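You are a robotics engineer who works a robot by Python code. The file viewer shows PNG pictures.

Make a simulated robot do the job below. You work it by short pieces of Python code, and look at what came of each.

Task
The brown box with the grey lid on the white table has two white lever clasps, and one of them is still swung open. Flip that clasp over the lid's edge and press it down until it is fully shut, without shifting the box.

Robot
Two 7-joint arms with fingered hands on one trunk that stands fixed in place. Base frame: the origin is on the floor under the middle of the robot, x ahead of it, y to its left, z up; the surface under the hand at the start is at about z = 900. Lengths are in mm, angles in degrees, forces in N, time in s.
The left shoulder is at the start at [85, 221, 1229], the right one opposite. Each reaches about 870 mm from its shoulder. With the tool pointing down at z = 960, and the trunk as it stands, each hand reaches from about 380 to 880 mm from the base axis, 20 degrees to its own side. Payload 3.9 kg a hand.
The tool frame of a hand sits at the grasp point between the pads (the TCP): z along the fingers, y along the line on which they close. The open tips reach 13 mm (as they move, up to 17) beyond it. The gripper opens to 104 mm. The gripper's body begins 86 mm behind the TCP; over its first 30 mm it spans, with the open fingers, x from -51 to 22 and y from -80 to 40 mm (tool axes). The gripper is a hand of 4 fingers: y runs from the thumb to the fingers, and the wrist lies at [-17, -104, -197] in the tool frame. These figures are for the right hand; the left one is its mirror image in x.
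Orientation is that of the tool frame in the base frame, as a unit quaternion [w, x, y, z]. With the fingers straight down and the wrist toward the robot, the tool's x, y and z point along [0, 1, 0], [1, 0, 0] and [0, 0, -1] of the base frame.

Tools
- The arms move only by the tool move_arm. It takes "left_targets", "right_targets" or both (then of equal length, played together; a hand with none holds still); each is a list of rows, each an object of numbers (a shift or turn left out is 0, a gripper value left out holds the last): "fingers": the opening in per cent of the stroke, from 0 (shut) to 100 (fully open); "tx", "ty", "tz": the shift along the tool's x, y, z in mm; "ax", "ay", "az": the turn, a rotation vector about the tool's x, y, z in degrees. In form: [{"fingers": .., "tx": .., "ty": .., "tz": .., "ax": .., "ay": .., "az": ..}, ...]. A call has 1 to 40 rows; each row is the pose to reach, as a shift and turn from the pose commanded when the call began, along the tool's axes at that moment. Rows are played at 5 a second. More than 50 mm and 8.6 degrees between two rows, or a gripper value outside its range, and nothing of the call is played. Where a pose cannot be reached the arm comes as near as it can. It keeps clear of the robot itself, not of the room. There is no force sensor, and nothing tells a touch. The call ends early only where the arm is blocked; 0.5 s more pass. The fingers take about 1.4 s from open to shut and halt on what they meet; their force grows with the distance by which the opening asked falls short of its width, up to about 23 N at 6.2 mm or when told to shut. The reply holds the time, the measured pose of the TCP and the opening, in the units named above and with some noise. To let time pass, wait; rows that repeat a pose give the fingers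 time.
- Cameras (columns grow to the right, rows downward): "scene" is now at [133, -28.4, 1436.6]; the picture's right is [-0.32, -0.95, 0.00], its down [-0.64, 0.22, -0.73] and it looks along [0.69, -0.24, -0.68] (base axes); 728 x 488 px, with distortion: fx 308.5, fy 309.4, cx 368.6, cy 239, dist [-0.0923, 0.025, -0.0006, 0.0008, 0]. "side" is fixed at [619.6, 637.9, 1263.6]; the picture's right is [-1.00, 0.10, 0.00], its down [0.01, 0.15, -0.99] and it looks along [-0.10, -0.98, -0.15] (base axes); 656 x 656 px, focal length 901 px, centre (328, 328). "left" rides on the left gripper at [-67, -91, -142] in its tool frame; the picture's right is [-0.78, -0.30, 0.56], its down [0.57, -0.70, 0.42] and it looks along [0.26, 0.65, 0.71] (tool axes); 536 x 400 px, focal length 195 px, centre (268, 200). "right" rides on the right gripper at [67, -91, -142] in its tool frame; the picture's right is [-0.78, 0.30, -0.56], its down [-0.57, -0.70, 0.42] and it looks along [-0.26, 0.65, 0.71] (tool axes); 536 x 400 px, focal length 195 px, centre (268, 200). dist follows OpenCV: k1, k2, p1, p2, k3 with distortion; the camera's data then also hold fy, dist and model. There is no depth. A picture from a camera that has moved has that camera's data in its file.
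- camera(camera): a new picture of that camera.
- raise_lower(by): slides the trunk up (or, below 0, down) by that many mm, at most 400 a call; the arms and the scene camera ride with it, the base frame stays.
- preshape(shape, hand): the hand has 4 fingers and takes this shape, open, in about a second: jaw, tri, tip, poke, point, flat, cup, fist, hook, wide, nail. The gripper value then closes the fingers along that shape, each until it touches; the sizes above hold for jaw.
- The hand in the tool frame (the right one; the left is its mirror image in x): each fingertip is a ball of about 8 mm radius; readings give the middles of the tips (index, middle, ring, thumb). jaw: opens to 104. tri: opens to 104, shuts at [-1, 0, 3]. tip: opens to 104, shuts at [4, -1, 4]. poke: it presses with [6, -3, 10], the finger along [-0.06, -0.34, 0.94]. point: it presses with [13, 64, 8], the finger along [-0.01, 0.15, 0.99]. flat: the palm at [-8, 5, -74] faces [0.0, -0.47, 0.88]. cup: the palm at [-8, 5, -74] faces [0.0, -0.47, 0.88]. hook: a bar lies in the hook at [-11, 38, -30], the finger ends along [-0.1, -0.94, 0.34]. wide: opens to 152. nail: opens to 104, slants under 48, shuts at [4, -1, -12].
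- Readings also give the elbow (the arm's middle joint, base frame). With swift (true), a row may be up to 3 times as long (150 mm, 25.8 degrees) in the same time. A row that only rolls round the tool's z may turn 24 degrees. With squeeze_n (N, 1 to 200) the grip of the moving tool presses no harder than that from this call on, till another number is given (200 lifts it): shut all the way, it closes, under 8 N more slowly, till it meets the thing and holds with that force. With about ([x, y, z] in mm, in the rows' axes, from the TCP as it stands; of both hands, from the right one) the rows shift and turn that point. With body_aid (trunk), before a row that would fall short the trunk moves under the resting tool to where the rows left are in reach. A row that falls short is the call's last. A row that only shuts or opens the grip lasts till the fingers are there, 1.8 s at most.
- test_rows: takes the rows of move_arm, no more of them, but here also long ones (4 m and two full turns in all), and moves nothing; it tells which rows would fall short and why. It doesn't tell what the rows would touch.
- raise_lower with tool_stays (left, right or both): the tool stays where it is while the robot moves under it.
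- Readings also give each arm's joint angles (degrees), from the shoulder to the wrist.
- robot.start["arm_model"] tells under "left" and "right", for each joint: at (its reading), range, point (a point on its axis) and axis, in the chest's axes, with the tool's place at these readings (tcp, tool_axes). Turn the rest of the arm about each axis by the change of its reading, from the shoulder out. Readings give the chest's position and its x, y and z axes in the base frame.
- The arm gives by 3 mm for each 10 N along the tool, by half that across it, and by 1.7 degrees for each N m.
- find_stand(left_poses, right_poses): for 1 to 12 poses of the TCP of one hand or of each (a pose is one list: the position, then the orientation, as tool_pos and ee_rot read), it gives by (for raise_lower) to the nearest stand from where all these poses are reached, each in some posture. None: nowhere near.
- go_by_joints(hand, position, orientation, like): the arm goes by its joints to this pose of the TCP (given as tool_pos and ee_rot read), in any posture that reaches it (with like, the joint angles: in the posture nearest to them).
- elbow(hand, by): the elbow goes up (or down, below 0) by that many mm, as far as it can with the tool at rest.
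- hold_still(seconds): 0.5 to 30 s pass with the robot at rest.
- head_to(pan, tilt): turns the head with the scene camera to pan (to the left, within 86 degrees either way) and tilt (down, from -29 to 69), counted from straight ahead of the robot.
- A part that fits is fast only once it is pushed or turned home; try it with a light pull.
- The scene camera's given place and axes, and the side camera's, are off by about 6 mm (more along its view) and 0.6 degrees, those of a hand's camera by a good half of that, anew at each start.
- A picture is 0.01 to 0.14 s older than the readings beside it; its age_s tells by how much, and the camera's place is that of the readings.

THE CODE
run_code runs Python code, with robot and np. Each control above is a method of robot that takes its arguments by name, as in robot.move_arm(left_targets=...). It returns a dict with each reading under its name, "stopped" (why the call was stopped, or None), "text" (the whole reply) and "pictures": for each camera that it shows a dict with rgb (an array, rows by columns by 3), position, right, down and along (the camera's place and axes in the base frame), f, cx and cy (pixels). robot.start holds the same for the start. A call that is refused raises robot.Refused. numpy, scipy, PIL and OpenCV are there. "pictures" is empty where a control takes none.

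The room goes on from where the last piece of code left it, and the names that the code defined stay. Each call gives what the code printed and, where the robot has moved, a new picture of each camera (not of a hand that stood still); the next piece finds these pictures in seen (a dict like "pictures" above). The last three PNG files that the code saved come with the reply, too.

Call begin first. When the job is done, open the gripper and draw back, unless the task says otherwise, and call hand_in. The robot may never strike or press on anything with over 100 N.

Request:
begin()

```text
The code runs in /workdir/runs/start0.
time_s: 0.0
left_tool_pos: [574.4, 195.7, 1163.3]
left_ee_rot: [0.001, 0.707, 0.707, 0.0]
left_opening: 103.9
left_shape: jaw
left_fingertips: [[-11.7, 59.4, 2.9], [11.3, 60.2, 5.1], [35.2, 60.2, -0.1], [1.0, -59.8, 1.0]]
left_joint angles: [48.7, 55.8, -22.3, 121.5, 53.6, -101.4, 51.6]
left_elbow: [279.0, 422.7, 1153.6]
right_tool_pos: [502.8, -338.2, 1187.1]
right_ee_rot: [0.0, 0.707, 0.707, 0.0]
right_opening: 103.6
right_shape: jaw
right_fingertips: [[12.5, 59.4, 3.3], [-11.4, 59.6, 3.9], [-35.2, 59.5, 0.9], [0.2, -60.1, 1.3]]
right_joint angles: [13.6, 86.3, 13.7, 128.1, 79.3, -85.2, 40.9]
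right_elbow: [124.6, -508.2, 1217.9]
trunk travel left (down, up): [-675.0, 265.0]
chest position: [0.2, -0.2, 1221.5]
chest axes: [[1.0, -0.0002, -0.0002], [0.0002, 1.0, 0.0], [0.0002, 0.0, 1.0]]
head pan, tilt: [-18.9, 42.7]
at 0 s; pictures: scene, right, left, side
```

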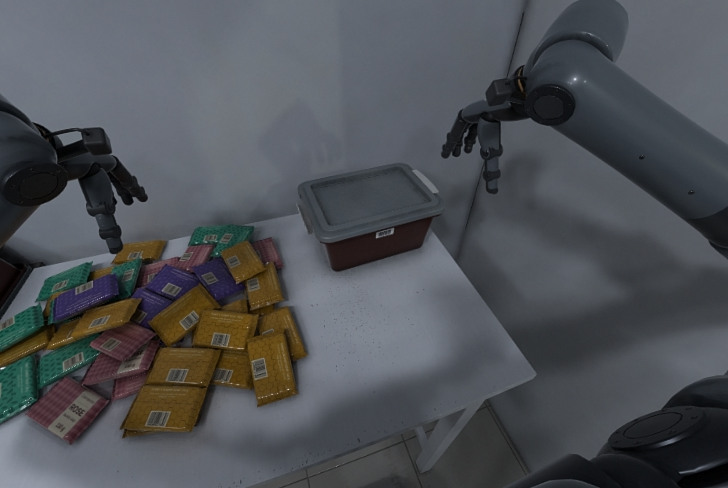

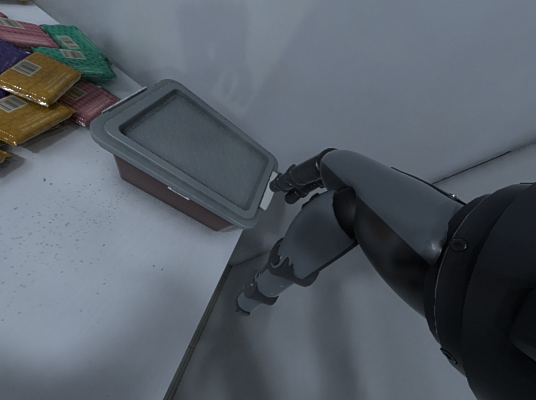

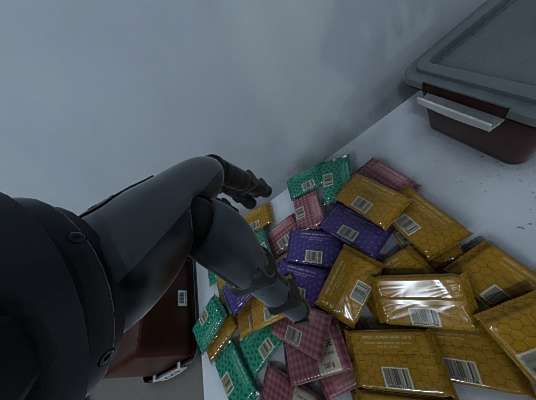

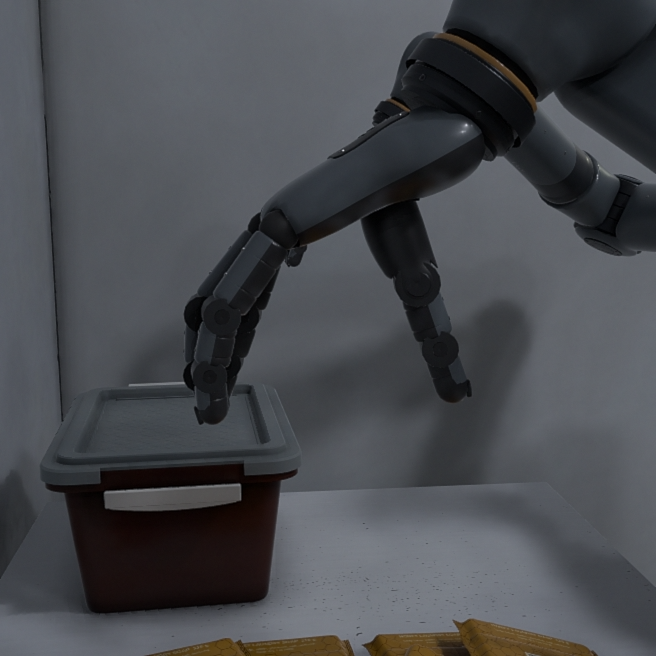

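```python
from PIL import Image
import cv2, json
P0 = robot.start["pictures"]
for k,v in P0.items():
    print(k, {a:(np.round(b,4).tolist() if a!='rgb' and not isinstance(b,str) else (b if isinstance(b,str) else b.shape)) for a,b in v.items()})
def crop(p, box, s, name, gain=1.5):
    im = Image.fromarray(np.clip(p['rgb'].astype(float)*gain,0,255).astype(np.uint8)).crop(box)
    im = im.resize((im.width*s, im.height*s), Image.BICUBIC)
    im.save(name)
crop(P0['side'], (20,360,320,630), 4, 'a.png')
crop(P0['left'], (386,0,536,180), 6, 'b.png')
crop(P0['scene'], (280,150,460,285), 6, 'c.png')
print(robot.start.keys())
print(robot.start['arm_model'])
```

```text
scene {'position': [133.0, -28.4, 1436.6], 'right': [-0.3236, -0.9462, 0.0], 'down': [-0.6421, 0.2196, -0.7345], 'along': [0.6949, -0.2377, -0.6787], 'f': 308.5, 'cx': 368.6, 'cy': 239.0, 'fy': 309.4, 'dist': [-0.0923, 0.025, -0.0006, 0.0008, 0.0], 'model': 'radial', 'age_s': 0.041, 'rgb': (488, 728, 3)}
right {'position': [412.6, -271.3, 1330.2], 'right': [0.2958, -0.7762, 0.5568], 'down': [-0.7019, -0.572, -0.4245], 'along': [0.648, -0.2653, -0.714], 'f': 195.0, 'cx': 268.0, 'cy': 200.0, 'age_s': 0.02, 'rgb': (400, 536, 3)}
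left {'position': [483.5, 128.0, 1304.1], 'right': [-0.2967, -0.7755, -0.5575], 'down': [-0.7011, 0.5732, -0.4241], 'along': [0.6484, 0.2651, -0.7137], 'f': 195.0, 'cx': 268.0, 'cy': 200.0, 'age_s': 0.03, 'rgb': (400, 536, 3)}
side {'position': [619.6, 637.9, 1263.6], 'right': [-0.9954, 0.0963, 0.0], 'down': [0.0146, 0.1508, -0.9885], 'along': [-0.0951, -0.9839, -0.1515], 'f': 901.2, 'cx': 328.0, 'cy': 328.0, 'age_s': 0.083, 'rgb': (656, 656, 3)}
dict_keys(['stopped', 'text', 'time_s', 'left_tool_pos', 'left_ee_rot', 'left_opening', 'left_shape', 'left_fingertips', 'left_joint angles', 'left_elbow', 'right_tool_pos', 'right_ee_rot', 'right_opening', 'right_shape', 'right_fingertips', 'right_joint angles', 'right_elbow', 'trunk travel left (down, up)', 'chest position', 'chest axes', 'head pan, tilt', 'pictures', 'arm_model'])
{'left': {'at': [48.66, 55.83, -22.29, 121.48, 53.65, -101.44, 51.59], 'range': [[-66.0, 170.0], [-23.0, 147.0], [-147.0, 147.0], [2.0, 144.0], [-164.0, 164.0], [-115.0, 115.0], [-172.0, 172.0]], 'point': [[69.8, 153.6, 0.1], [85.2, 221.0, 6.7], [136.1, 286.0, -20.0], [278.3, 424.5, -69.7], [345.5, 352.8, -13.6], [469.0, 213.1, 137.1], [502.1, 213.1, 93.1]], 'axis': [[0.0001, -0.9554, -0.2955], [0.6604, -0.2218, 0.7174], [-0.5865, -0.749, 0.3083], [0.1834, -0.4936, -0.8502], [-0.3666, 0.7681, -0.525], [-0.6259, -0.6211, -0.4716], [-0.6019, 0.0002, 0.7985]], 'slides': [False, False, False, False, False, False, False], 'tcp': [573.4, 196.2, -59.5], 'tool_axes': [[0.0002, 1.0, -0.0001], [1.0, -0.0002, 0.0002], [0.0002, -0.0001, -1.0]]}, 'right': {'at': [13.56, 86.28, 13.7, 128.08, 79.31, -85.24, 40.94], 'range': [[-66.0, 170.0], [-23.0, 147.0], [-147.0, 147.0], [2.0, 144.0], [-164.0, 164.0], [-115.0, 115.0], [-172.0, 172.0]], 'point': [[69.8, -153.5, 0.1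], [74.6, -222.8, 0.6], [81.9, -309.1, -4.2], [125.4, -509.0, -2.0], [214.8, -460.2, 47.1], [397.8, -355.3, 161.1], [430.9, -355.3, 117.2]], 'axis': [[-0.0001, -0.9553, 0.2956], [-0.9721, -0.0693, -0.2242], [0.0837, -0.995, -0.0553], [-0.4432, -0.0869, 0.8922], [0.6508, 0.6532, 0.387], [0.5235, -0.7553, 0.3944], [0.6019, 0.0003, -0.7986]], 'slides': [False, False, False, False, False, False, False], 'tcp': [502.3, -338.5, -35.4], 'tool_axes': [[-0.0004, 1.0, 0.0], [1.0, 0.0004, 0.0001], [0.0001, 0.0, -1.0]]}}
at 0 s; pictures: a.png, b.png, c.png
```

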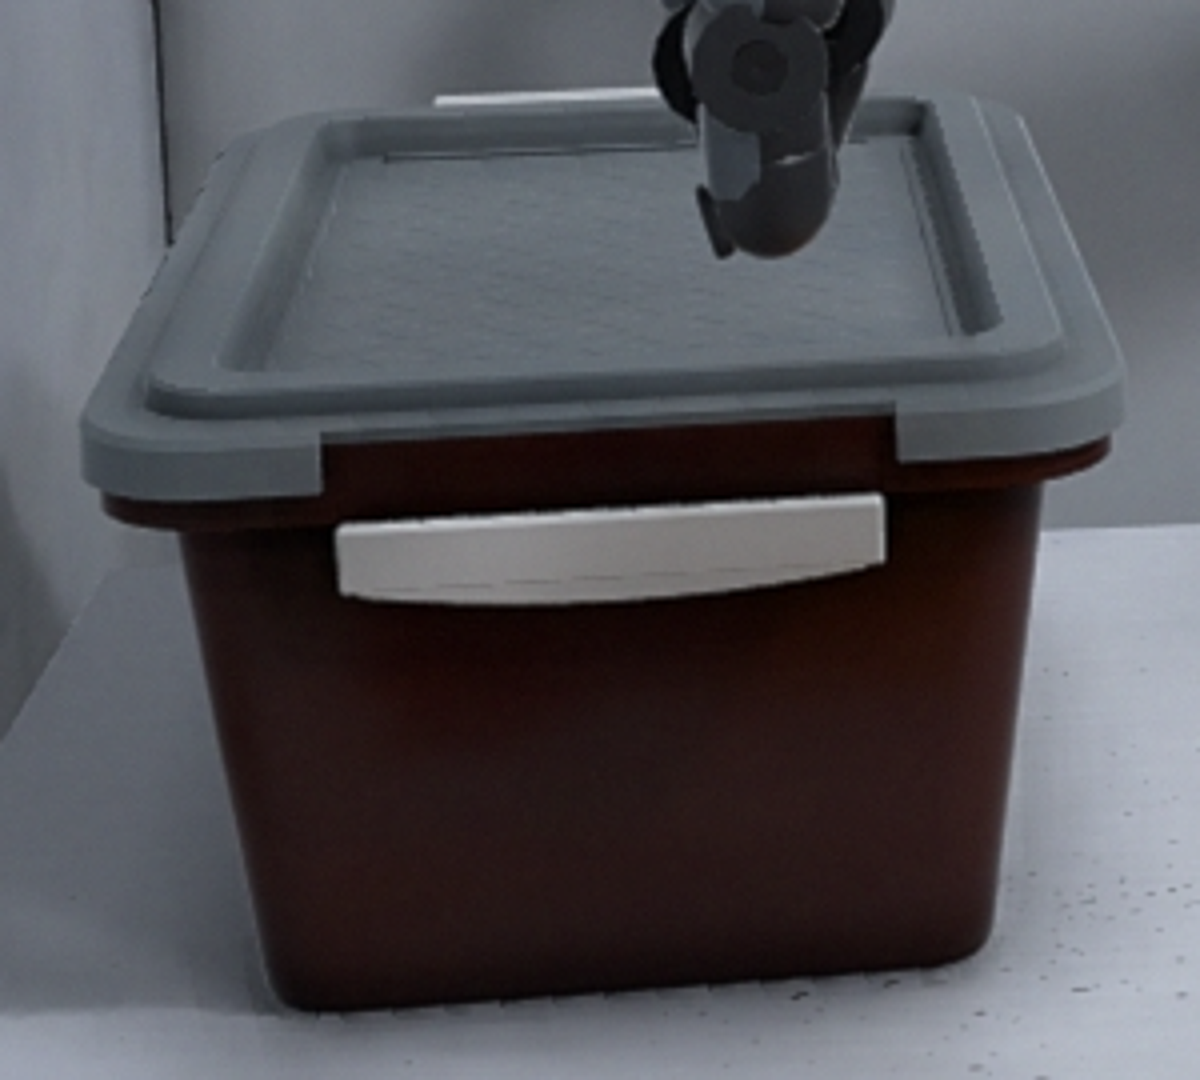

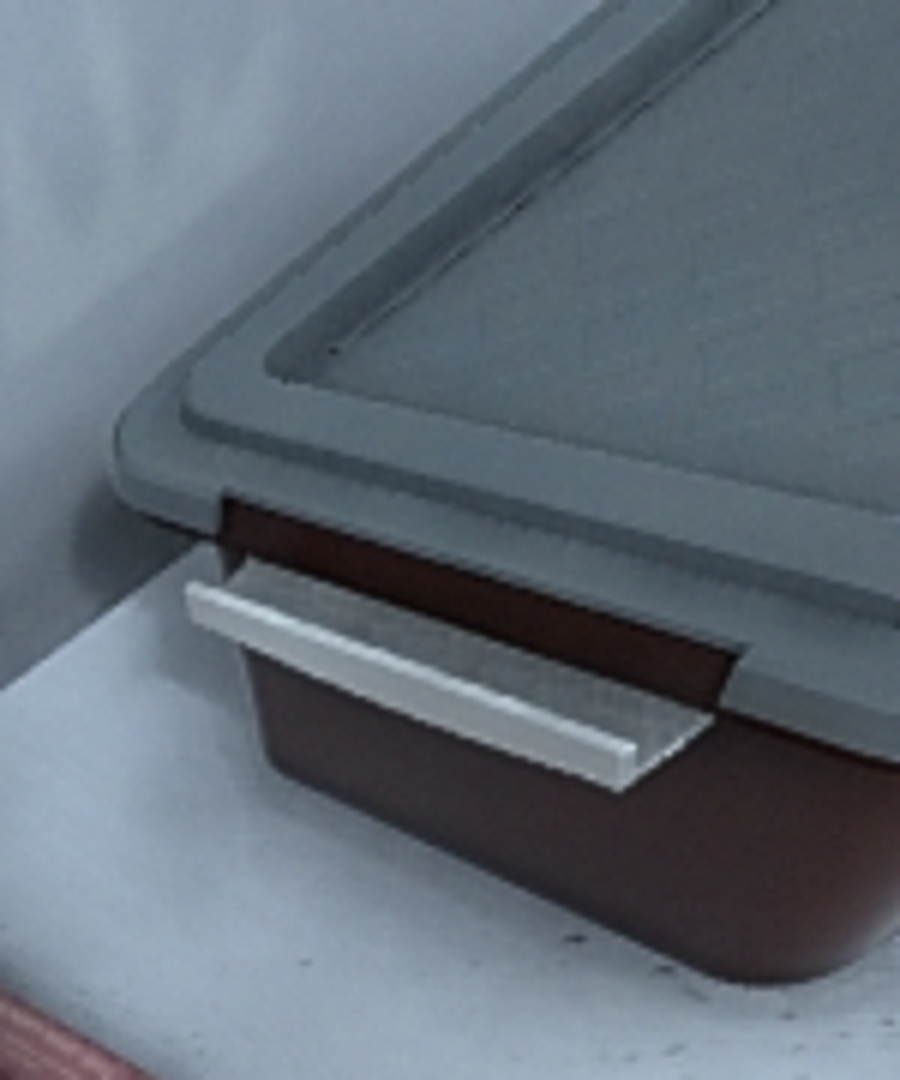

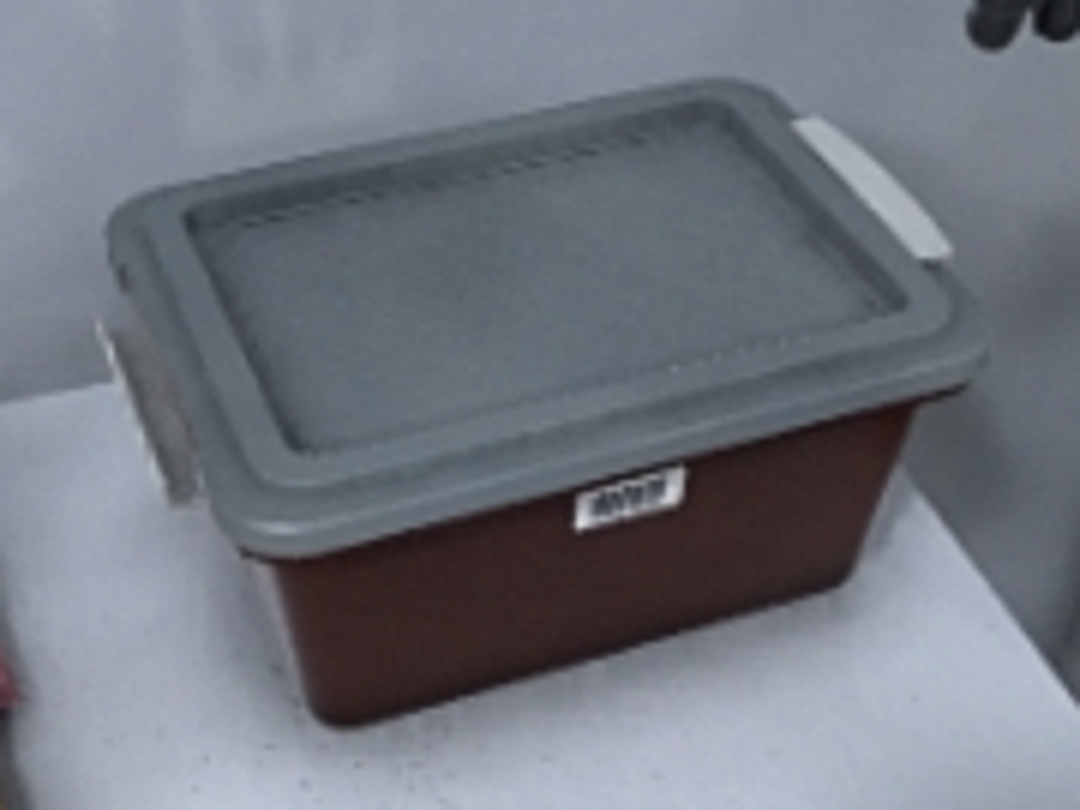

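```python
from scipy.spatial.transform import Rotation as Rot
from scipy.optimize import least_squares
def ray(p,u,v):
    f=p['f']; fy=p.get('fy',f)
    if 'dist' in p:
        K=np.array([[f,0,p['cx']],[0,fy,p['cy']],[0,0,1.]])
        x,y=cv2.undistortPoints(np.array([[[u,v]]],float),K,np.array(p['dist'],float))[0,0]
    else:
        x,y=(u-p['cx'])/f,(v-p['cy'])/fy
    d=x*np.array(p['right'])+y*np.array(p['down'])+np.array(p['along'])
    return np.array(p['position'],float), d/np.linalg.norm(d)
def proj(p,X):
    X=np.atleast_2d(np.array(X,float))-np.array(p['position'])
    z=X@np.array(p['along']); x=X@np.array(p['right'])/z; y=X@np.array(p['down'])/z
    f=p['f']; fy=p.get('fy',f)
    if 'dist' in p:
        k1,k2,p1,p2,k3=p['dist']; r2=x*x+y*y; rad=1+k1*r2+k2*r2**2+k3*r2**3
        x,y=x*rad+2*p1*x*y+p2*(r2+2*x*x), y*rad+p1*(r2+2*y*y)+2*p2*x*y
    return np.stack([f*x+p['cx'],fy*y+p['cy']],-1).squeeze()
def tri(obs):
    A=np.zeros((3,3)); b=np.zeros(3)
    for p,u,v in obs:
        o,d=ray(p,u,v); M=np.eye(3)-np.outer(d,d); A+=M; b+=M@o
    X=np.linalg.solve(A,b)
    res=[np.linalg.norm(np.cross(X-ray(p,u,v)[0],ray(p,u,v)[1])) for p,u,v in obs]
    return np.round(X,1), np.round(res,1)
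def onz(p,u,v,z):
    o,d=ray(p,u,v); return np.round(o+d*(z-o[2])/d[2],1)
S=lambda x,y:(P0['side'],20+x/4,360+y/4)
L=lambda x,y:(P0['left'],386+x/6,y/6)
C=lambda x,y:(P0['scene'],280+x/6,150+y/6)
print('hook top far', tri([S(337,526),L(188,583),C(100,322)]), tri([S(337,526),L(188,583)]))
print('hook top near', tri([S(883,494),L(633,745),C(160,480)]),tri([S(883,494),L(633,745)]))
print('hook bot near', tri([S(885,560),L(622,792),C(168,503)]))
print('hook bot far', tri([S(341,594),L(188,620)]))
print('notch top far', tri([S(322,445),L(222,492),C(122,268)]))
print('notch top near', tri([S(895,415),L(738,655)]))
print('notch bot near', tri([S(897,462),L(718,705)]))
print('notch bot far', tri([S(322,492),L(218,540)]))
print('recess far-left', tri([S(222,368),L(268,370),C(183,212)]))
print('recess near-left', tri([S(1000,330),C(295,455)]))
print('recess far-right', tri([S(325,120),C(720,98)]))
print('recess near-right', tri([S(925,100),C(908,308)]))
print('bottom near-left', tri([S(975,960),L(760,985),C(340,728)]))
print('bottom far-left', tri([S(295,1008),L(275,770)]))
print('closed clasp far', tri([S(435,98),C(808,120)]))
crop(P0['right'], (80,70,290,240), 5, 'a.png')
```

```text
hook top far (array([ 725.6,  -60.5, 1024.9]), array([5.2, 3.8, 5.6])) (array([ 728.8,  -66.5, 1023.9]), array([2.8, 2.8]))
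hook top near (array([ 619.3,  -64.6, 1029. ]), array([3.1, 3.5, 3.6])) (array([ 621. ,  -70.7, 1026.7]), array([1.7, 1.7]))
hook bot near (array([ 619.4,  -65.4, 1015.7]), array([2.7, 3.6, 2.4]))
hook bot far (array([ 729.1,  -66.9, 1010.1]), array([2.1, 2.1]))
notch top far (array([ 730.8,  -72.5, 1040.1]), array([3.3, 4.5, 3.8]))
notch top near (array([ 618.6,  -83.8, 1039.3]), array([1.3, 1.3]))
notch bot near (array([ 617.7,  -81.9, 1029.5]), array([2.1, 2.1]))
notch bot far (array([ 732.9,  -77.6, 1026.9]), array([3.4, 3.4]))
recess far-left (array([ 753., -101., 1046.]), array([6. , 5.8, 4.3]))
recess near-left (array([ 595.3, -105. , 1048.9]), array([3.3, 3.3]))
recess far-right (array([ 769.2, -330.1, 1046.7]), array([4.5, 4.5]))
recess near-right (array([ 607.6, -334.7, 1047.6]), array([4.8, 4.8]))
bottom near-left (array([ 602.8, -112.8,  904.9]), array([1.7, 2.4, 4. ]))
bottom far-left (array([ 746.8, -108.8,  901. ]), array([4.5, 4.5]))
closed clasp far (array([ 743.3, -359. , 1045.5]), array([4.9, 4.9]))
at 0 s; pictures: a.png
```

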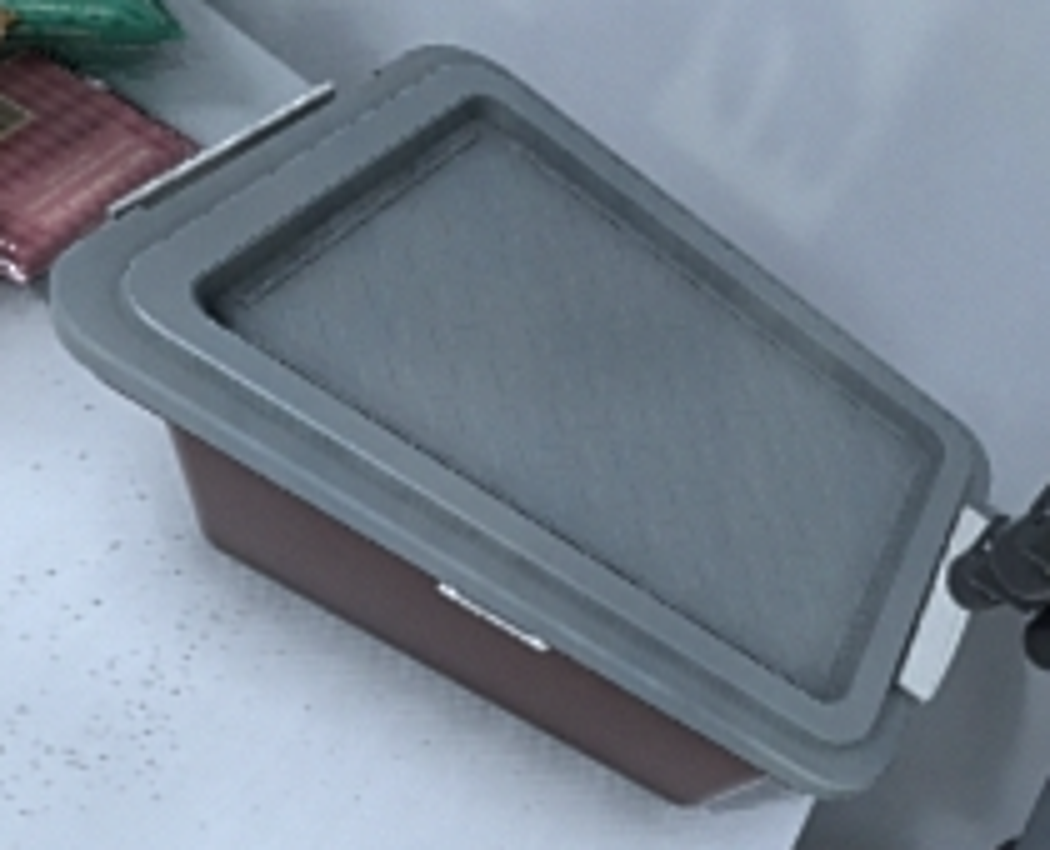

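```python
def q2R(q): return Rot.from_quat([q[1],q[2],q[3],q[0]]).as_matrix()
def R2q(R):
    x,y,z,w=Rot.from_matrix(R).as_quat(); return [float(w),float(x),float(y),float(z)]
last=robot.start
cmd={h:(np.array(last[h+'_tool_pos'],float), q2R(last[h+'_ee_rot'])) for h in('left','right')}
def sync(h,r=None):
    r=r or last
    cmd[h]=(np.array(r[h+'_tool_pos'],float), q2R(r[h+'_ee_rot']))
def mkrows(h,way,step=30,ang=7,fingers=None):
    p0,R0=cmd[h]; rows=[]; pa,Ra=p0,R0
    for p,R in way:
        p=np.array(p,float); R=Ra if R is None else R
        rv=Rot.from_matrix(Ra.T@R).as_rotvec()
        n=max(1,int(np.ceil(max(np.linalg.norm(p-pa)/step, np.degrees(np.linalg.norm(rv))/ang)-1e-6)))
        for i in range(1,n+1):
            pi=pa+(p-pa)*i/n; Ri=Ra@Rot.from_rotvec(rv*i/n).as_matrix()
            t=R0.T@(pi-p0); a=np.degrees(Rot.from_matrix(R0.T@Ri).as_rotvec())
            row=dict(tx=float(t[0]),ty=float(t[1]),tz=float(t[2]),ax=float(a[0]),ay=float(a[1]),az=float(a[2]))
            if fingers is not None: row['fingers']=fingers
            rows.append(row)
        pa,Ra=p,R
    return rows,(pa,Ra)
def go(h,way,step=30,ang=7,fingers=None,verbose=True,**kw):
    global last
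    rows,end=mkrows(h,way,step,ang,fingers)
    r=robot.move_arm(**{h+'_targets':rows},**kw); last=r
    pm=np.array(r[h+'_tool_pos']); Rm=q2R(r[h+'_ee_rot'])
    if r['stopped']:
        print('STOPPED',r['text']); sync(h)
    else: cmd[h]=end
    if verbose: print(h,'t',r['time_s'],'pos',pm,'err',np.round(pm-end[0],1),'rot err',np.round(np.degrees(Rot.from_matrix(Rm@end[1].T).as_rotvec()),2),'open',r[h+'_opening'])
    return r
def test(h,way):
    rows,end=mkrows(h,way,50,8.5)
    r=robot.test_rows(**{h+'_targets':rows}); print(r['text'])
def Rside(tilt,yaw):
    # left hand, fingers toward -y, tilted down by tilt, yawed toward +x by yaw
    R=np.array([[0,0,-1],[1,0,0],[0,-1,0]],float).T
    return Rot.from_euler('z',yaw,degrees=True).as_matrix()@Rot.from_euler('x',tilt,degrees=True).as_matrix()@R
print(np.round(Rside(25,0),2))
for tilt,yaw in[(25,0),(15,0),(25,20)]:
    test('left',[((600,60,1120),Rside(tilt,yaw)),((610,-30,1000),None),((610,-60,1000),None),((610,-65,1050),None)])
```

```text
[[ 0.    1.    0.  ]
 [ 0.42  0.   -0.91]
 [-0.91  0.   -0.42]]
every row is in reach
left fingertips at the last pose, as now bent (base frame): [[668.0, -72.0, 1058.0], [669.0, -63.0, 1037.0], [669.0, -50.0, 1017.0], [549.0, -65.0, 1049.0]]
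every row is in reach
left fingertips at the last pose, as now bent (base frame): [[668.0, -70.0, 1060.0], [669.0, -65.0, 1037.0], [669.0, -55.0, 1015.0], [549.0, -65.0, 1049.0]]
every row is in reach
left fingertips at the last pose, as now bent (base frame): [[667.0, -52.0, 1058.0], [665.0, -43.0, 1037.0], [660.0, -30.0, 1017.0], [553.0, -86.0, 1049.0]]
at 0 s; pictures: scene, side
```

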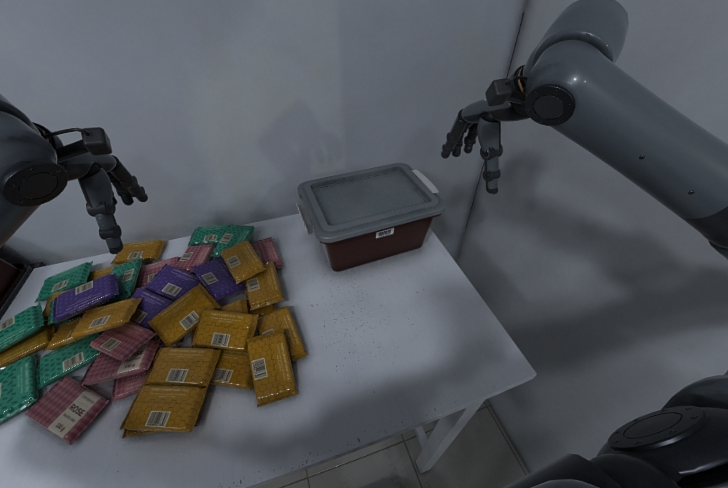

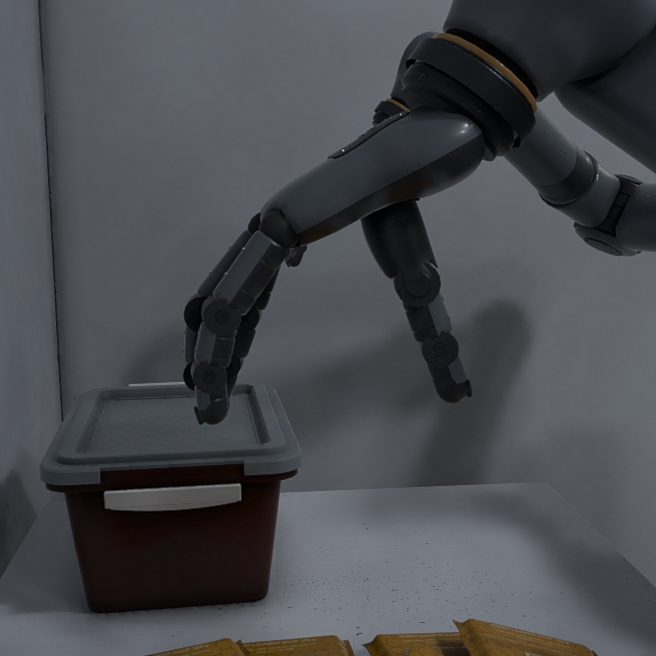

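```python
r=robot.preshape(shape='point',hand='left'); print(r['text'])
r=go('left',[((600,70,1120),Rside(20,0))])
print(r['text'])
```

```text
time_s: 1.6
left_tool_pos: [574.2, 195.8, 1163.3]
left_ee_rot: [0.001, 0.707, 0.707, 0.0]
left_opening: 0.0
left_shape: point
left_fingertips: [[-12.7, 63.6, -0.5], [11.2, -8.6, -53.6], [29.4, -10.0, -59.5], [-20.2, 32.1, -25.6]]
left_joint angles: [48.6, 55.8, -22.3, 121.5, 53.6, -101.5, 51.6]
left_elbow: [275.7, 424.7, 1152.1]
right_tool_pos: [502.8, -338.1, 1187.1]
right_ee_rot: [0.0, 0.707, 0.707, 0.0]
right_opening: 103.6
right_shape: jaw
right_fingertips: [[12.5, 59.4, 3.3], [-11.4, 59.6, 3.9], [-35.2, 59.5, 0.9], [0.2, -60.1, 1.3]]
right_joint angles: [13.6, 86.3, 13.7, 128.1, 79.3, -85.2, 40.9]
right_elbow: [124.6, -508.2, 1217.9]
trunk travel left (down, up): [-675.0, 265.0]
chest position: [0.1, -0.2, 1221.5]
chest axes: [[1.0, 0.0, -0.0001], [0.0, 1.0, 0.0], [0.0001, 0.0, 1.0]]
head pan, tilt: [-18.9, 42.7]
left t 4.1 pos [ 598.7   71.6 1118.3] err [-1.3  1.6 -1.7] rot err [-0.01  0.03  0.18] open 96.1
time_s: 4.1
left_tool_pos: [598.7, 71.6, 1118.3]
left_ee_rot: [0.406, 0.578, 0.58, -0.405]
left_opening: 96.1
left_shape: point
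left_fingertips: [[-13.2, 62.7, 0.6], [11.5, -7.1, -56.2], [30.1, -10.2, -61.4], [-17.7, 30.2, -26.9]]
left_joint angles: [19.9, 26.8, -6.3, 118.3, 62.3, -59.0, 58.4]
left_elbow: [202.7, 340.2, 990.3]
right_tool_pos: [502.9, -338.5, 1186.9]
right_ee_rot: [0.0, 0.707, 0.707, 0.0]
right_opening: 103.6
right_shape: jaw
right_fingertips: [[12.5, 59.4, 3.3], [-11.4, 59.6, 3.9], [-35.2, 59.5, 0.9], [0.2, -60.1, 1.3]]
right_joint angles: [13.6, 86.3, 13.7, 128.1, 79.3, -85.2, 40.9]
right_elbow: [124.6, -508.2, 1217.9]
left joints allow a turn about the tool's z of: [200.0, -160.0]
trunk travel left (down, up): [-675.0, 265.0]
chest position: [0.1, -0.4, 1221.5]
chest axes: [[1.0, 0.0, -0.0001], [0.0, 1.0, 0.0002], [0.0001, -0.0002, 1.0]]
head pan, tilt: [-18.9, 42.7]
at 4 s; pictures: scene, left, side
```

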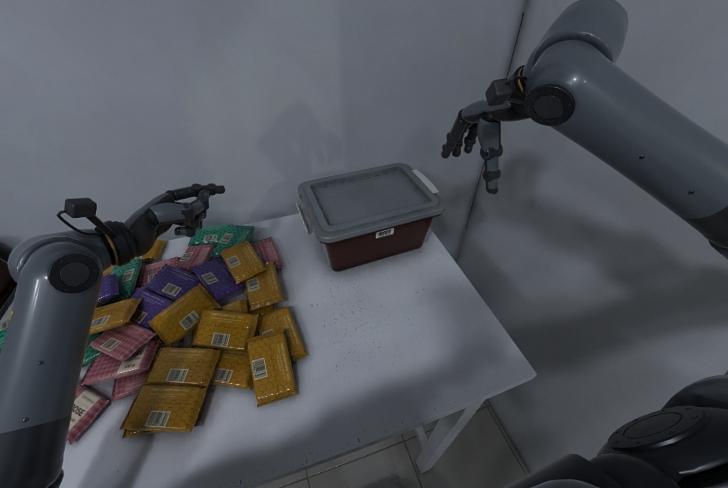

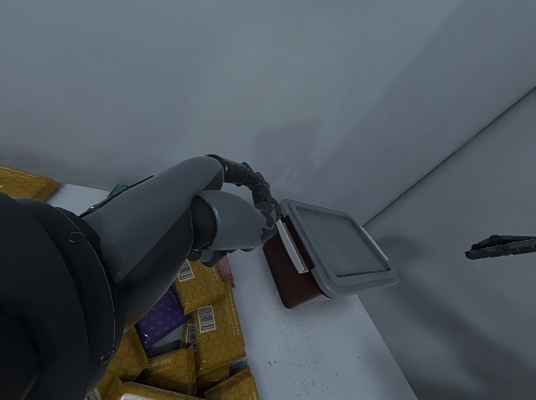

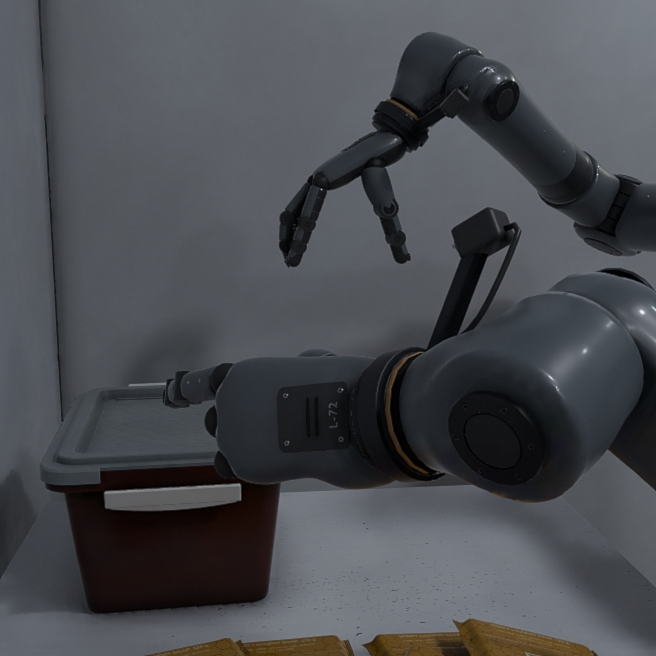

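```python
P1=dict(seen)
print(onz(P0['scene'],535,374,900), onz(P0['scene'],250,486,900), onz(P0['scene'],440,236,900), onz(P0['scene'],150,240,900))
r=robot.raise_lower(by=120,tool_stays='both'); last=r
print(r['text'])
r=robot.elbow(hand='left',by=60); last=r
print(r['text'])
```

```text
[ 249.9 -383.   900. ] [248. 111. 900.] [ 633.1 -395.8  900. ] [867.4 337.9 900. ]
time_s: 6.4
left_tool_pos: [598.5, 70.3, 1117.6]
left_ee_rot: [0.406, 0.578, 0.58, -0.405]
left_opening: 96.1
left_shape: point
left_fingertips: [[-13.2, 62.7, 0.6], [11.5, -7.1, -56.2], [30.1, -10.2, -61.4], [-17.7, 30.2, -26.9]]
left_joint angles: [11.3, 23.6, -10.2, 110.4, 65.7, -49.6, 42.3]
left_elbow: [158.7, 328.6, 1081.6]
right_tool_pos: [502.7, -338.6, 1185.2]
right_ee_rot: [0.0, 0.707, 0.707, 0.0]
right_opening: 103.6
right_shape: jaw
right_fingertips: [[12.5, 59.4, 3.3], [-11.4, 59.6, 3.9], [-34.4, 59.0, -0.5], [0.2, -60.1, 1.3]]
right_joint angles: [-1.4, 78.3, 7.9, 133.1, 61.6, -74.6, 41.9]
right_elbow: [96.7, -508.7, 1284.9]
trunk travel left (down, up): [-795.0, 145.0]
chest position: [-1.1, 0.7, 1339.5]
chest axes: [[1.0, 0.0, -0.0001], [0.0, 1.0, 0.0001], [0.0001, -0.0001, 1.0]]
head pan, tilt: [-18.9, 42.7]
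time_s: 7.4
left_tool_pos: [597.9, 71.0, 1118.3]
left_ee_rot: [0.406, 0.579, 0.58, -0.404]
left_opening: 96.1
left_shape: point
left_fingertips: [[-13.2, 62.7, 0.6], [11.5, -7.1, -56.2], [30.1, -10.2, -61.4], [-17.7, 30.2, -26.9]]
left_joint angles: [16.7, 45.2, -25.6, 111.2, 74.1, -29.9, 52.0]
left_elbow: [176.4, 414.5, 1146.0]
right_tool_pos: [502.4, -338.1, 1185.9]
right_ee_rot: [0.0, 0.707, 0.707, 0.0]
right_opening: 103.6
right_shape: jaw
right_fingertips: [[12.5, 59.4, 3.3], [-11.4, 59.6, 3.9], [-34.4, 59.0, -0.5], [0.2, -60.1, 1.3]]
right_joint angles: [-1.5, 78.3, 7.8, 133.1, 61.3, -74.4, 41.9]
right_elbow: [95.1, -506.4, 1287.0]
trunk travel left (down, up): [-795.0, 145.0]
chest position: [-0.4, -0.1, 1341.7]
chest axes: [[1.0, 0.0, -0.0001], [0.0, 1.0, -0.0001], [0.0001, 0.0001, 1.0]]
head pan, tilt: [-18.9, 42.7]
at 7 s; pictures: scene, side
```

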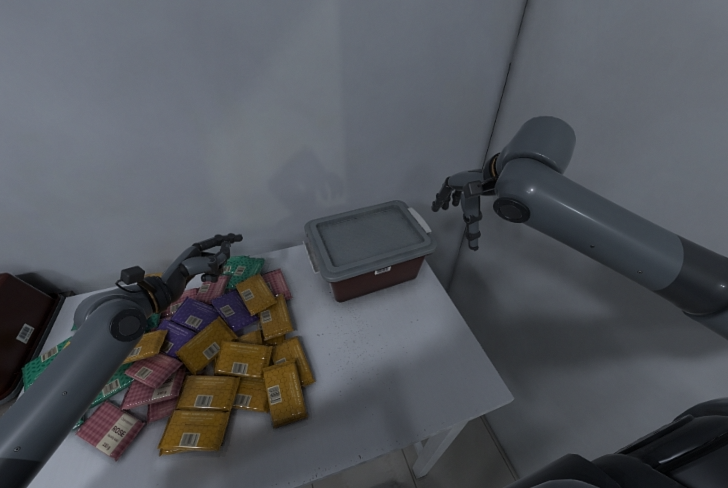

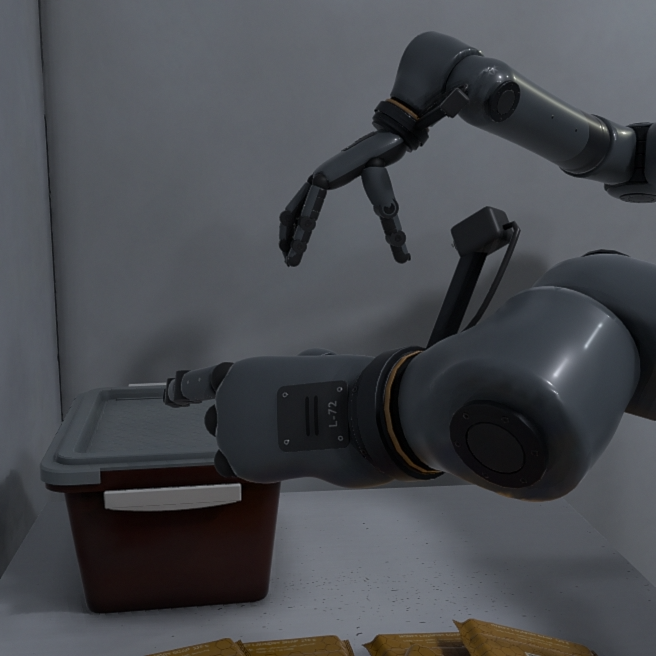

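```python
def Rfwd(pitch,yaw=0):
    R=np.array([[0,1,0],[1,0,0],[0,0,-1]],float).T
    return Rot.from_euler('z',yaw,degrees=True).as_matrix()@Rot.from_euler('y',-pitch,degrees=True).as_matrix()@R
print(np.round(Rfwd(45),2))
way=[((650,40,1100),Rfwd(45)),((660,5,1035),None)]
test('left',way)
```

```text
[[ 0.    0.71  0.71]
 [ 1.    0.    0.  ]
 [ 0.    0.71 -0.71]]
every row is in reach
left fingertips at the last pose, as now bent (base frame): [[702.0, -7.0, 1077.0], [614.0, 17.0, 1068.0], [608.0, 36.0, 1069.0], [661.0, -12.0, 1072.0]]
at 7 s; pictures: scene, side
```

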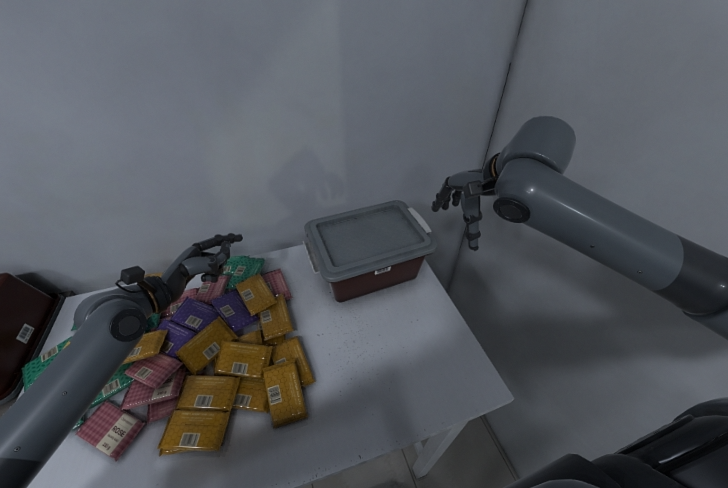

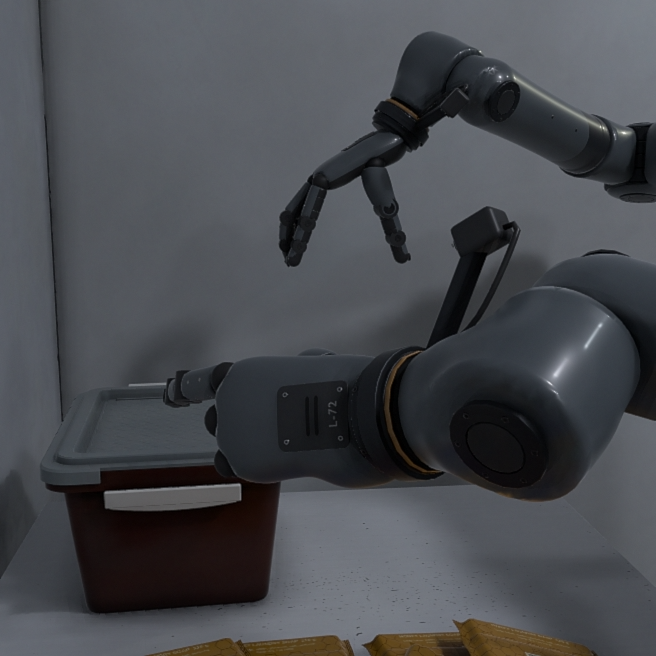

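```python
r=go('left',[((650,40,1100),Rfwd(45)),((655,8,1030),None)])
print(r['left_elbow'], r['left_joint angles'])
pa=robot.camera(camera='left')['pictures']['left']
print(pa['position'])
c=proj(pa,(640,-70,1020)); print(c)
x0,y0=int(c[0])-70,int(c[1])-70
crop(pa,(x0,y0,x0+140,y0+140),7,'a.png'); print(x0,y0)
```

```text
left t 11.0 pos [ 653.2    9.3 1027.7] err [-1.8  1.3 -2.3] rot err [ 0.   -0.08  0.  ] open 96.1
[186.8, 259.8, 1079.5] [18.3, 12.2, -44.0, 82.8, -60.4, -45.7, 86.4]
[ 488.   -57.2 1062.9]
[353.96608832 196.40725039]
283 126
at 11 s; pictures: scene, left, side, a.png
```

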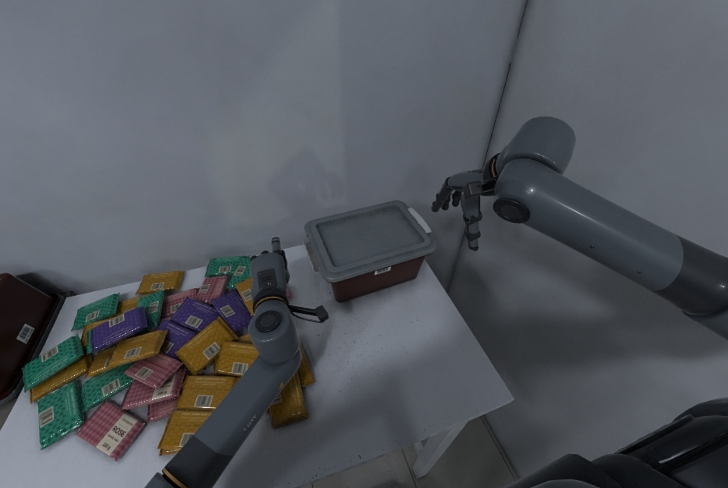

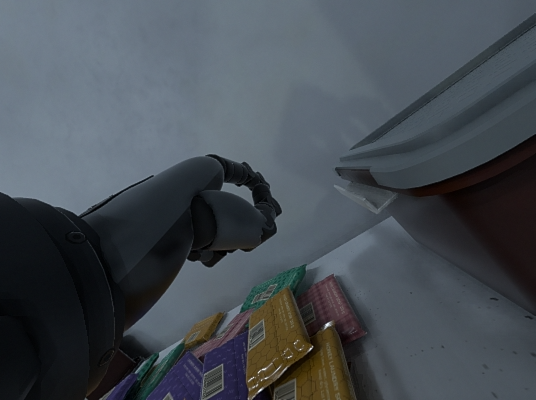

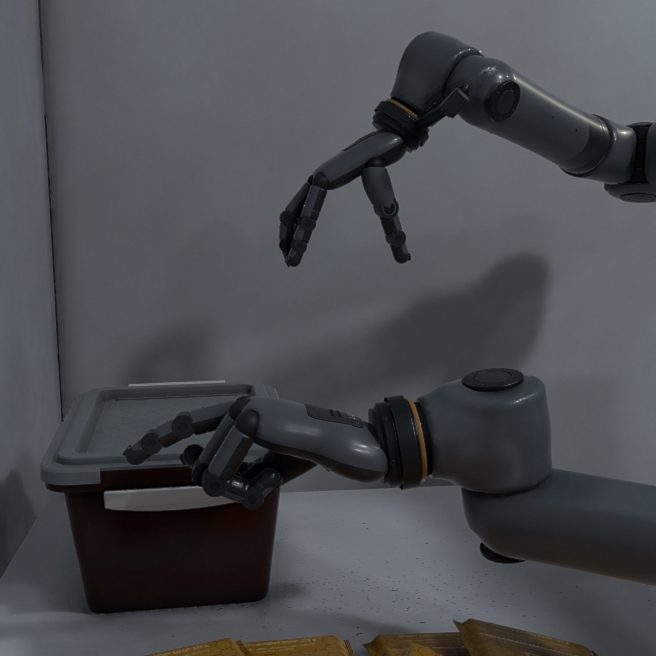

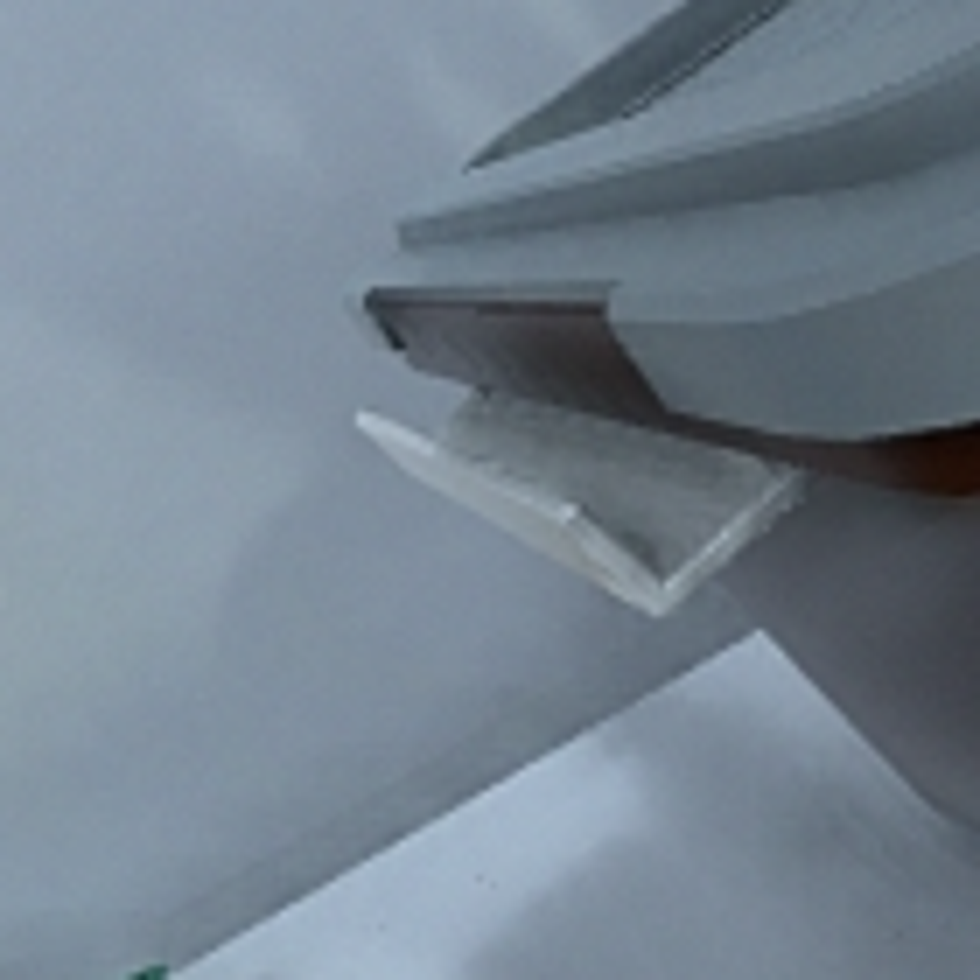

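```python
A=lambda x,y:(pa,283+x/7,126+y/7)
for n,o in dict(hook_top_near=[A(570,513),L(633,745)],hook_top_far=[A(360,415),L(188,583)],corner_near=[A(657,615),L(622,792)],hinge_near=[A(800,473),L(712,718)],hinge_far=[A(478,393),L(245,560)],
   notch_top_near=[A(618,283),L(748,645)],notch_top_far=[A(368,290),L(222,490)],notch_bot_near=[A(668,410),L(718,705)],notch_bot_far=[A(395,348),L(218,540)]).items():
    print(n,tri(o))
def virt(p,target,f=1500,size=(900,700),up=(0,0,1),gain=1.6):
    o=np.array(p['position'],float); al=np.array(target,float)-o; al/=np.linalg.norm(al)
    rt=np.cross(al,up); rt/=np.linalg.norm(rt); dn=np.cross(al,rt)
    W,H=size; u,v=np.meshgrid(np.arange(W)+.5,np.arange(H)+.5)
    D=al+((u-W/2)/f)[...,None]*rt+((v-H/2)/f)[...,None]*dn
    uv=proj(p,o+D.reshape(-1,3)*100).reshape(H,W,2)-0.5
    im=cv2.remap(p['rgb'],uv[...,0].astype(np.float32),uv[...,1].astype(np.float32),cv2.INTER_CUBIC)
    im=np.clip(im.astype(float)*gain,0,255).astype(np.uint8)
    return dict(rgb=im,position=o,right=rt,down=dn,along=al,f=f,cx=W/2,cy=H/2)
def save(p,name,pts=()):
    im=p['rgb'].copy()
    for X in pts:
        u,v=proj(p,X); cv2.circle(im,(int(u),int(v)),3,(255,0,0),-1)
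    Image.fromarray(im).save(name)
va=virt(pa,(630,-80,1025),f=1300); save(va,'a.png')
vb=virt(P1['left'],(675,-80,1025),f=1600); save(vb,'b.png')
```

```text
hook_top_near (array([ 622. ,  -73.3, 1020.3]), array([0.8, 0.8]))
hook_top_far (array([ 729. ,  -67.5, 1019.2]), array([0.5, 0.5]))
corner_near (array([ 620.7,  -73.5, 1007.8]), array([0.1, 0.1]))
hinge_near (array([ 622. ,  -90.6, 1011.9]), array([0.5, 0.5]))
hinge_far (array([ 731.2,  -84.9, 1010.5]), array([0.4, 0.4]))
notch_top_near (array([ 619.2,  -87.1, 1036.1]), array([0.6, 0.6]))
notch_top_far (array([ 733.9,  -80.7, 1035.1]), array([0.3, 0.3]))
notch_bot_near (array([ 617.7,  -84. , 1024.5]), array([0.5, 0.5]))
notch_bot_far (array([ 730.9,  -77.8, 1024.3]), array([0.4, 0.4]))
at 11 s; pictures: a.png, b.png
```

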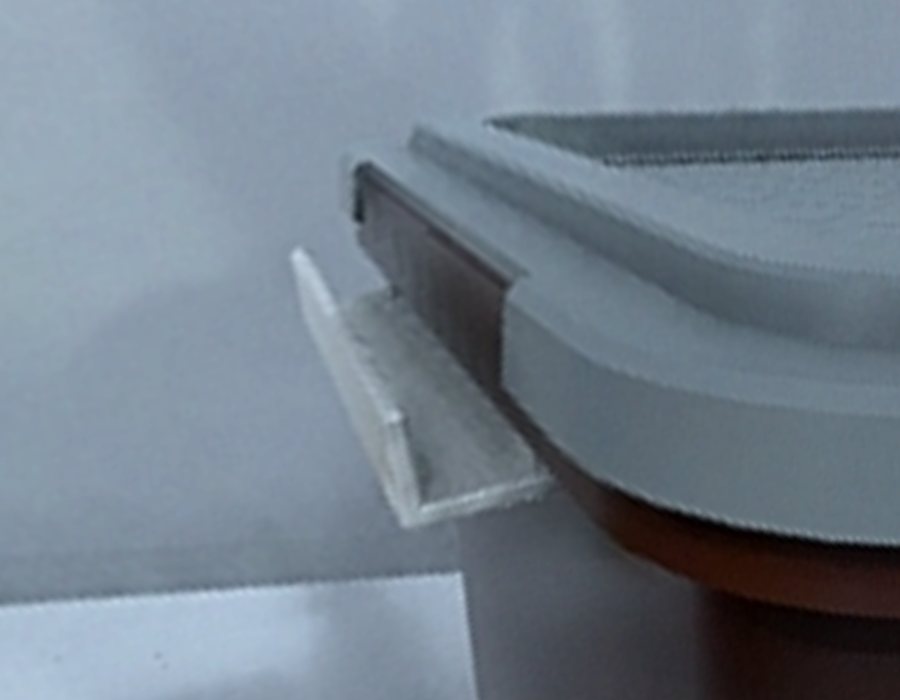

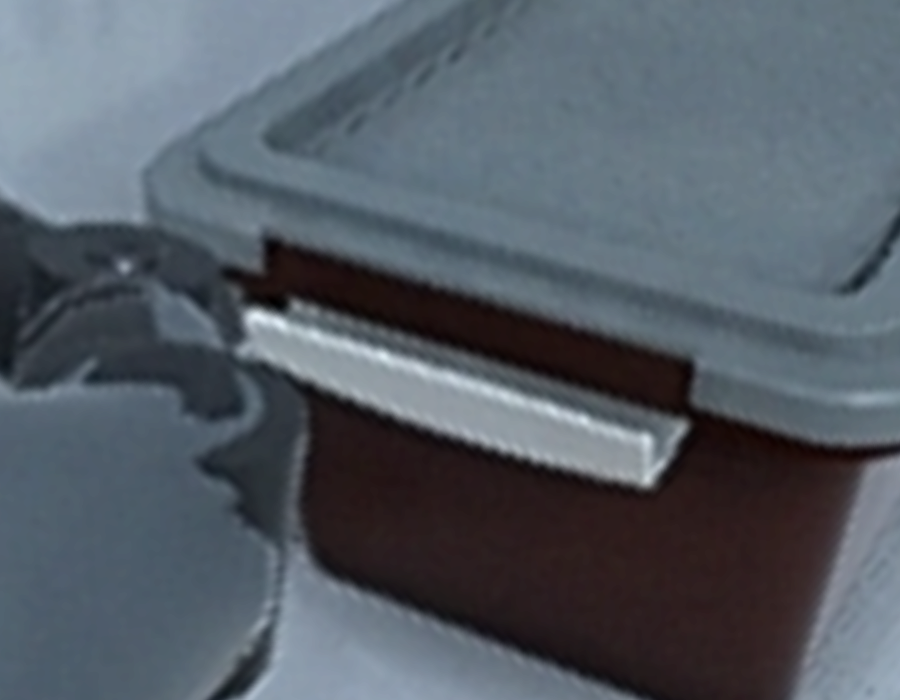

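```python
Rdown=Rfwd(0,3)
r=go('left',[((640,50,1090),None)])
r=go('right',[((640,-420,1130),Rdown)],fingers=55)
print(r['right_elbow'], r['right_fingertips'])
pr1=robot.camera(camera='right')['pictures']['right']
v1=virt(pr1,(685,-355,1035),f=1100); save(v1,'a.png')
r=go('right',[((676,-215,1110),Rdown)])
print(r['right_elbow'], r['right_fingertips'])
pr2=robot.camera(camera='right')['pictures']['right']
v2=virt(pr2,(676,-90,1035),f=900); save(v2,'b.png')
```

```text
left t 12.1 pos [ 639.6   52.9 1086. ] err [-0.4  2.9 -4. ] rot err [ 0.   -0.08  0.  ] open 96.1
right t 13.9 pos [ 640.5 -421.8 1129.6] err [ 0.5 -1.8 -0.4] rot err [-0.16 -0.17 -0.08] open 55.8
[192.2, -479.2, 1263.5] [[9.8, 35.9, 4.0], [-10.6, 37.6, 4.0], [-32.9, 35.9, -0.3], [-0.5, -36.6, 2.8]]
right t 16.4 pos [ 676.1 -214.3 1110.7] err [0.1 0.7 0.7] rot err [-0.16 -0.17 -0.08] open 56.3
[274.5, -403.6, 1223.5] [[9.8, 35.9, 4.0], [-10.6, 37.6, 4.0], [-32.9, 35.9, -0.3], [-0.5, -36.6, 2.8]]
at 16 s; pictures: scene, right, left, side, a.png, b.png
```

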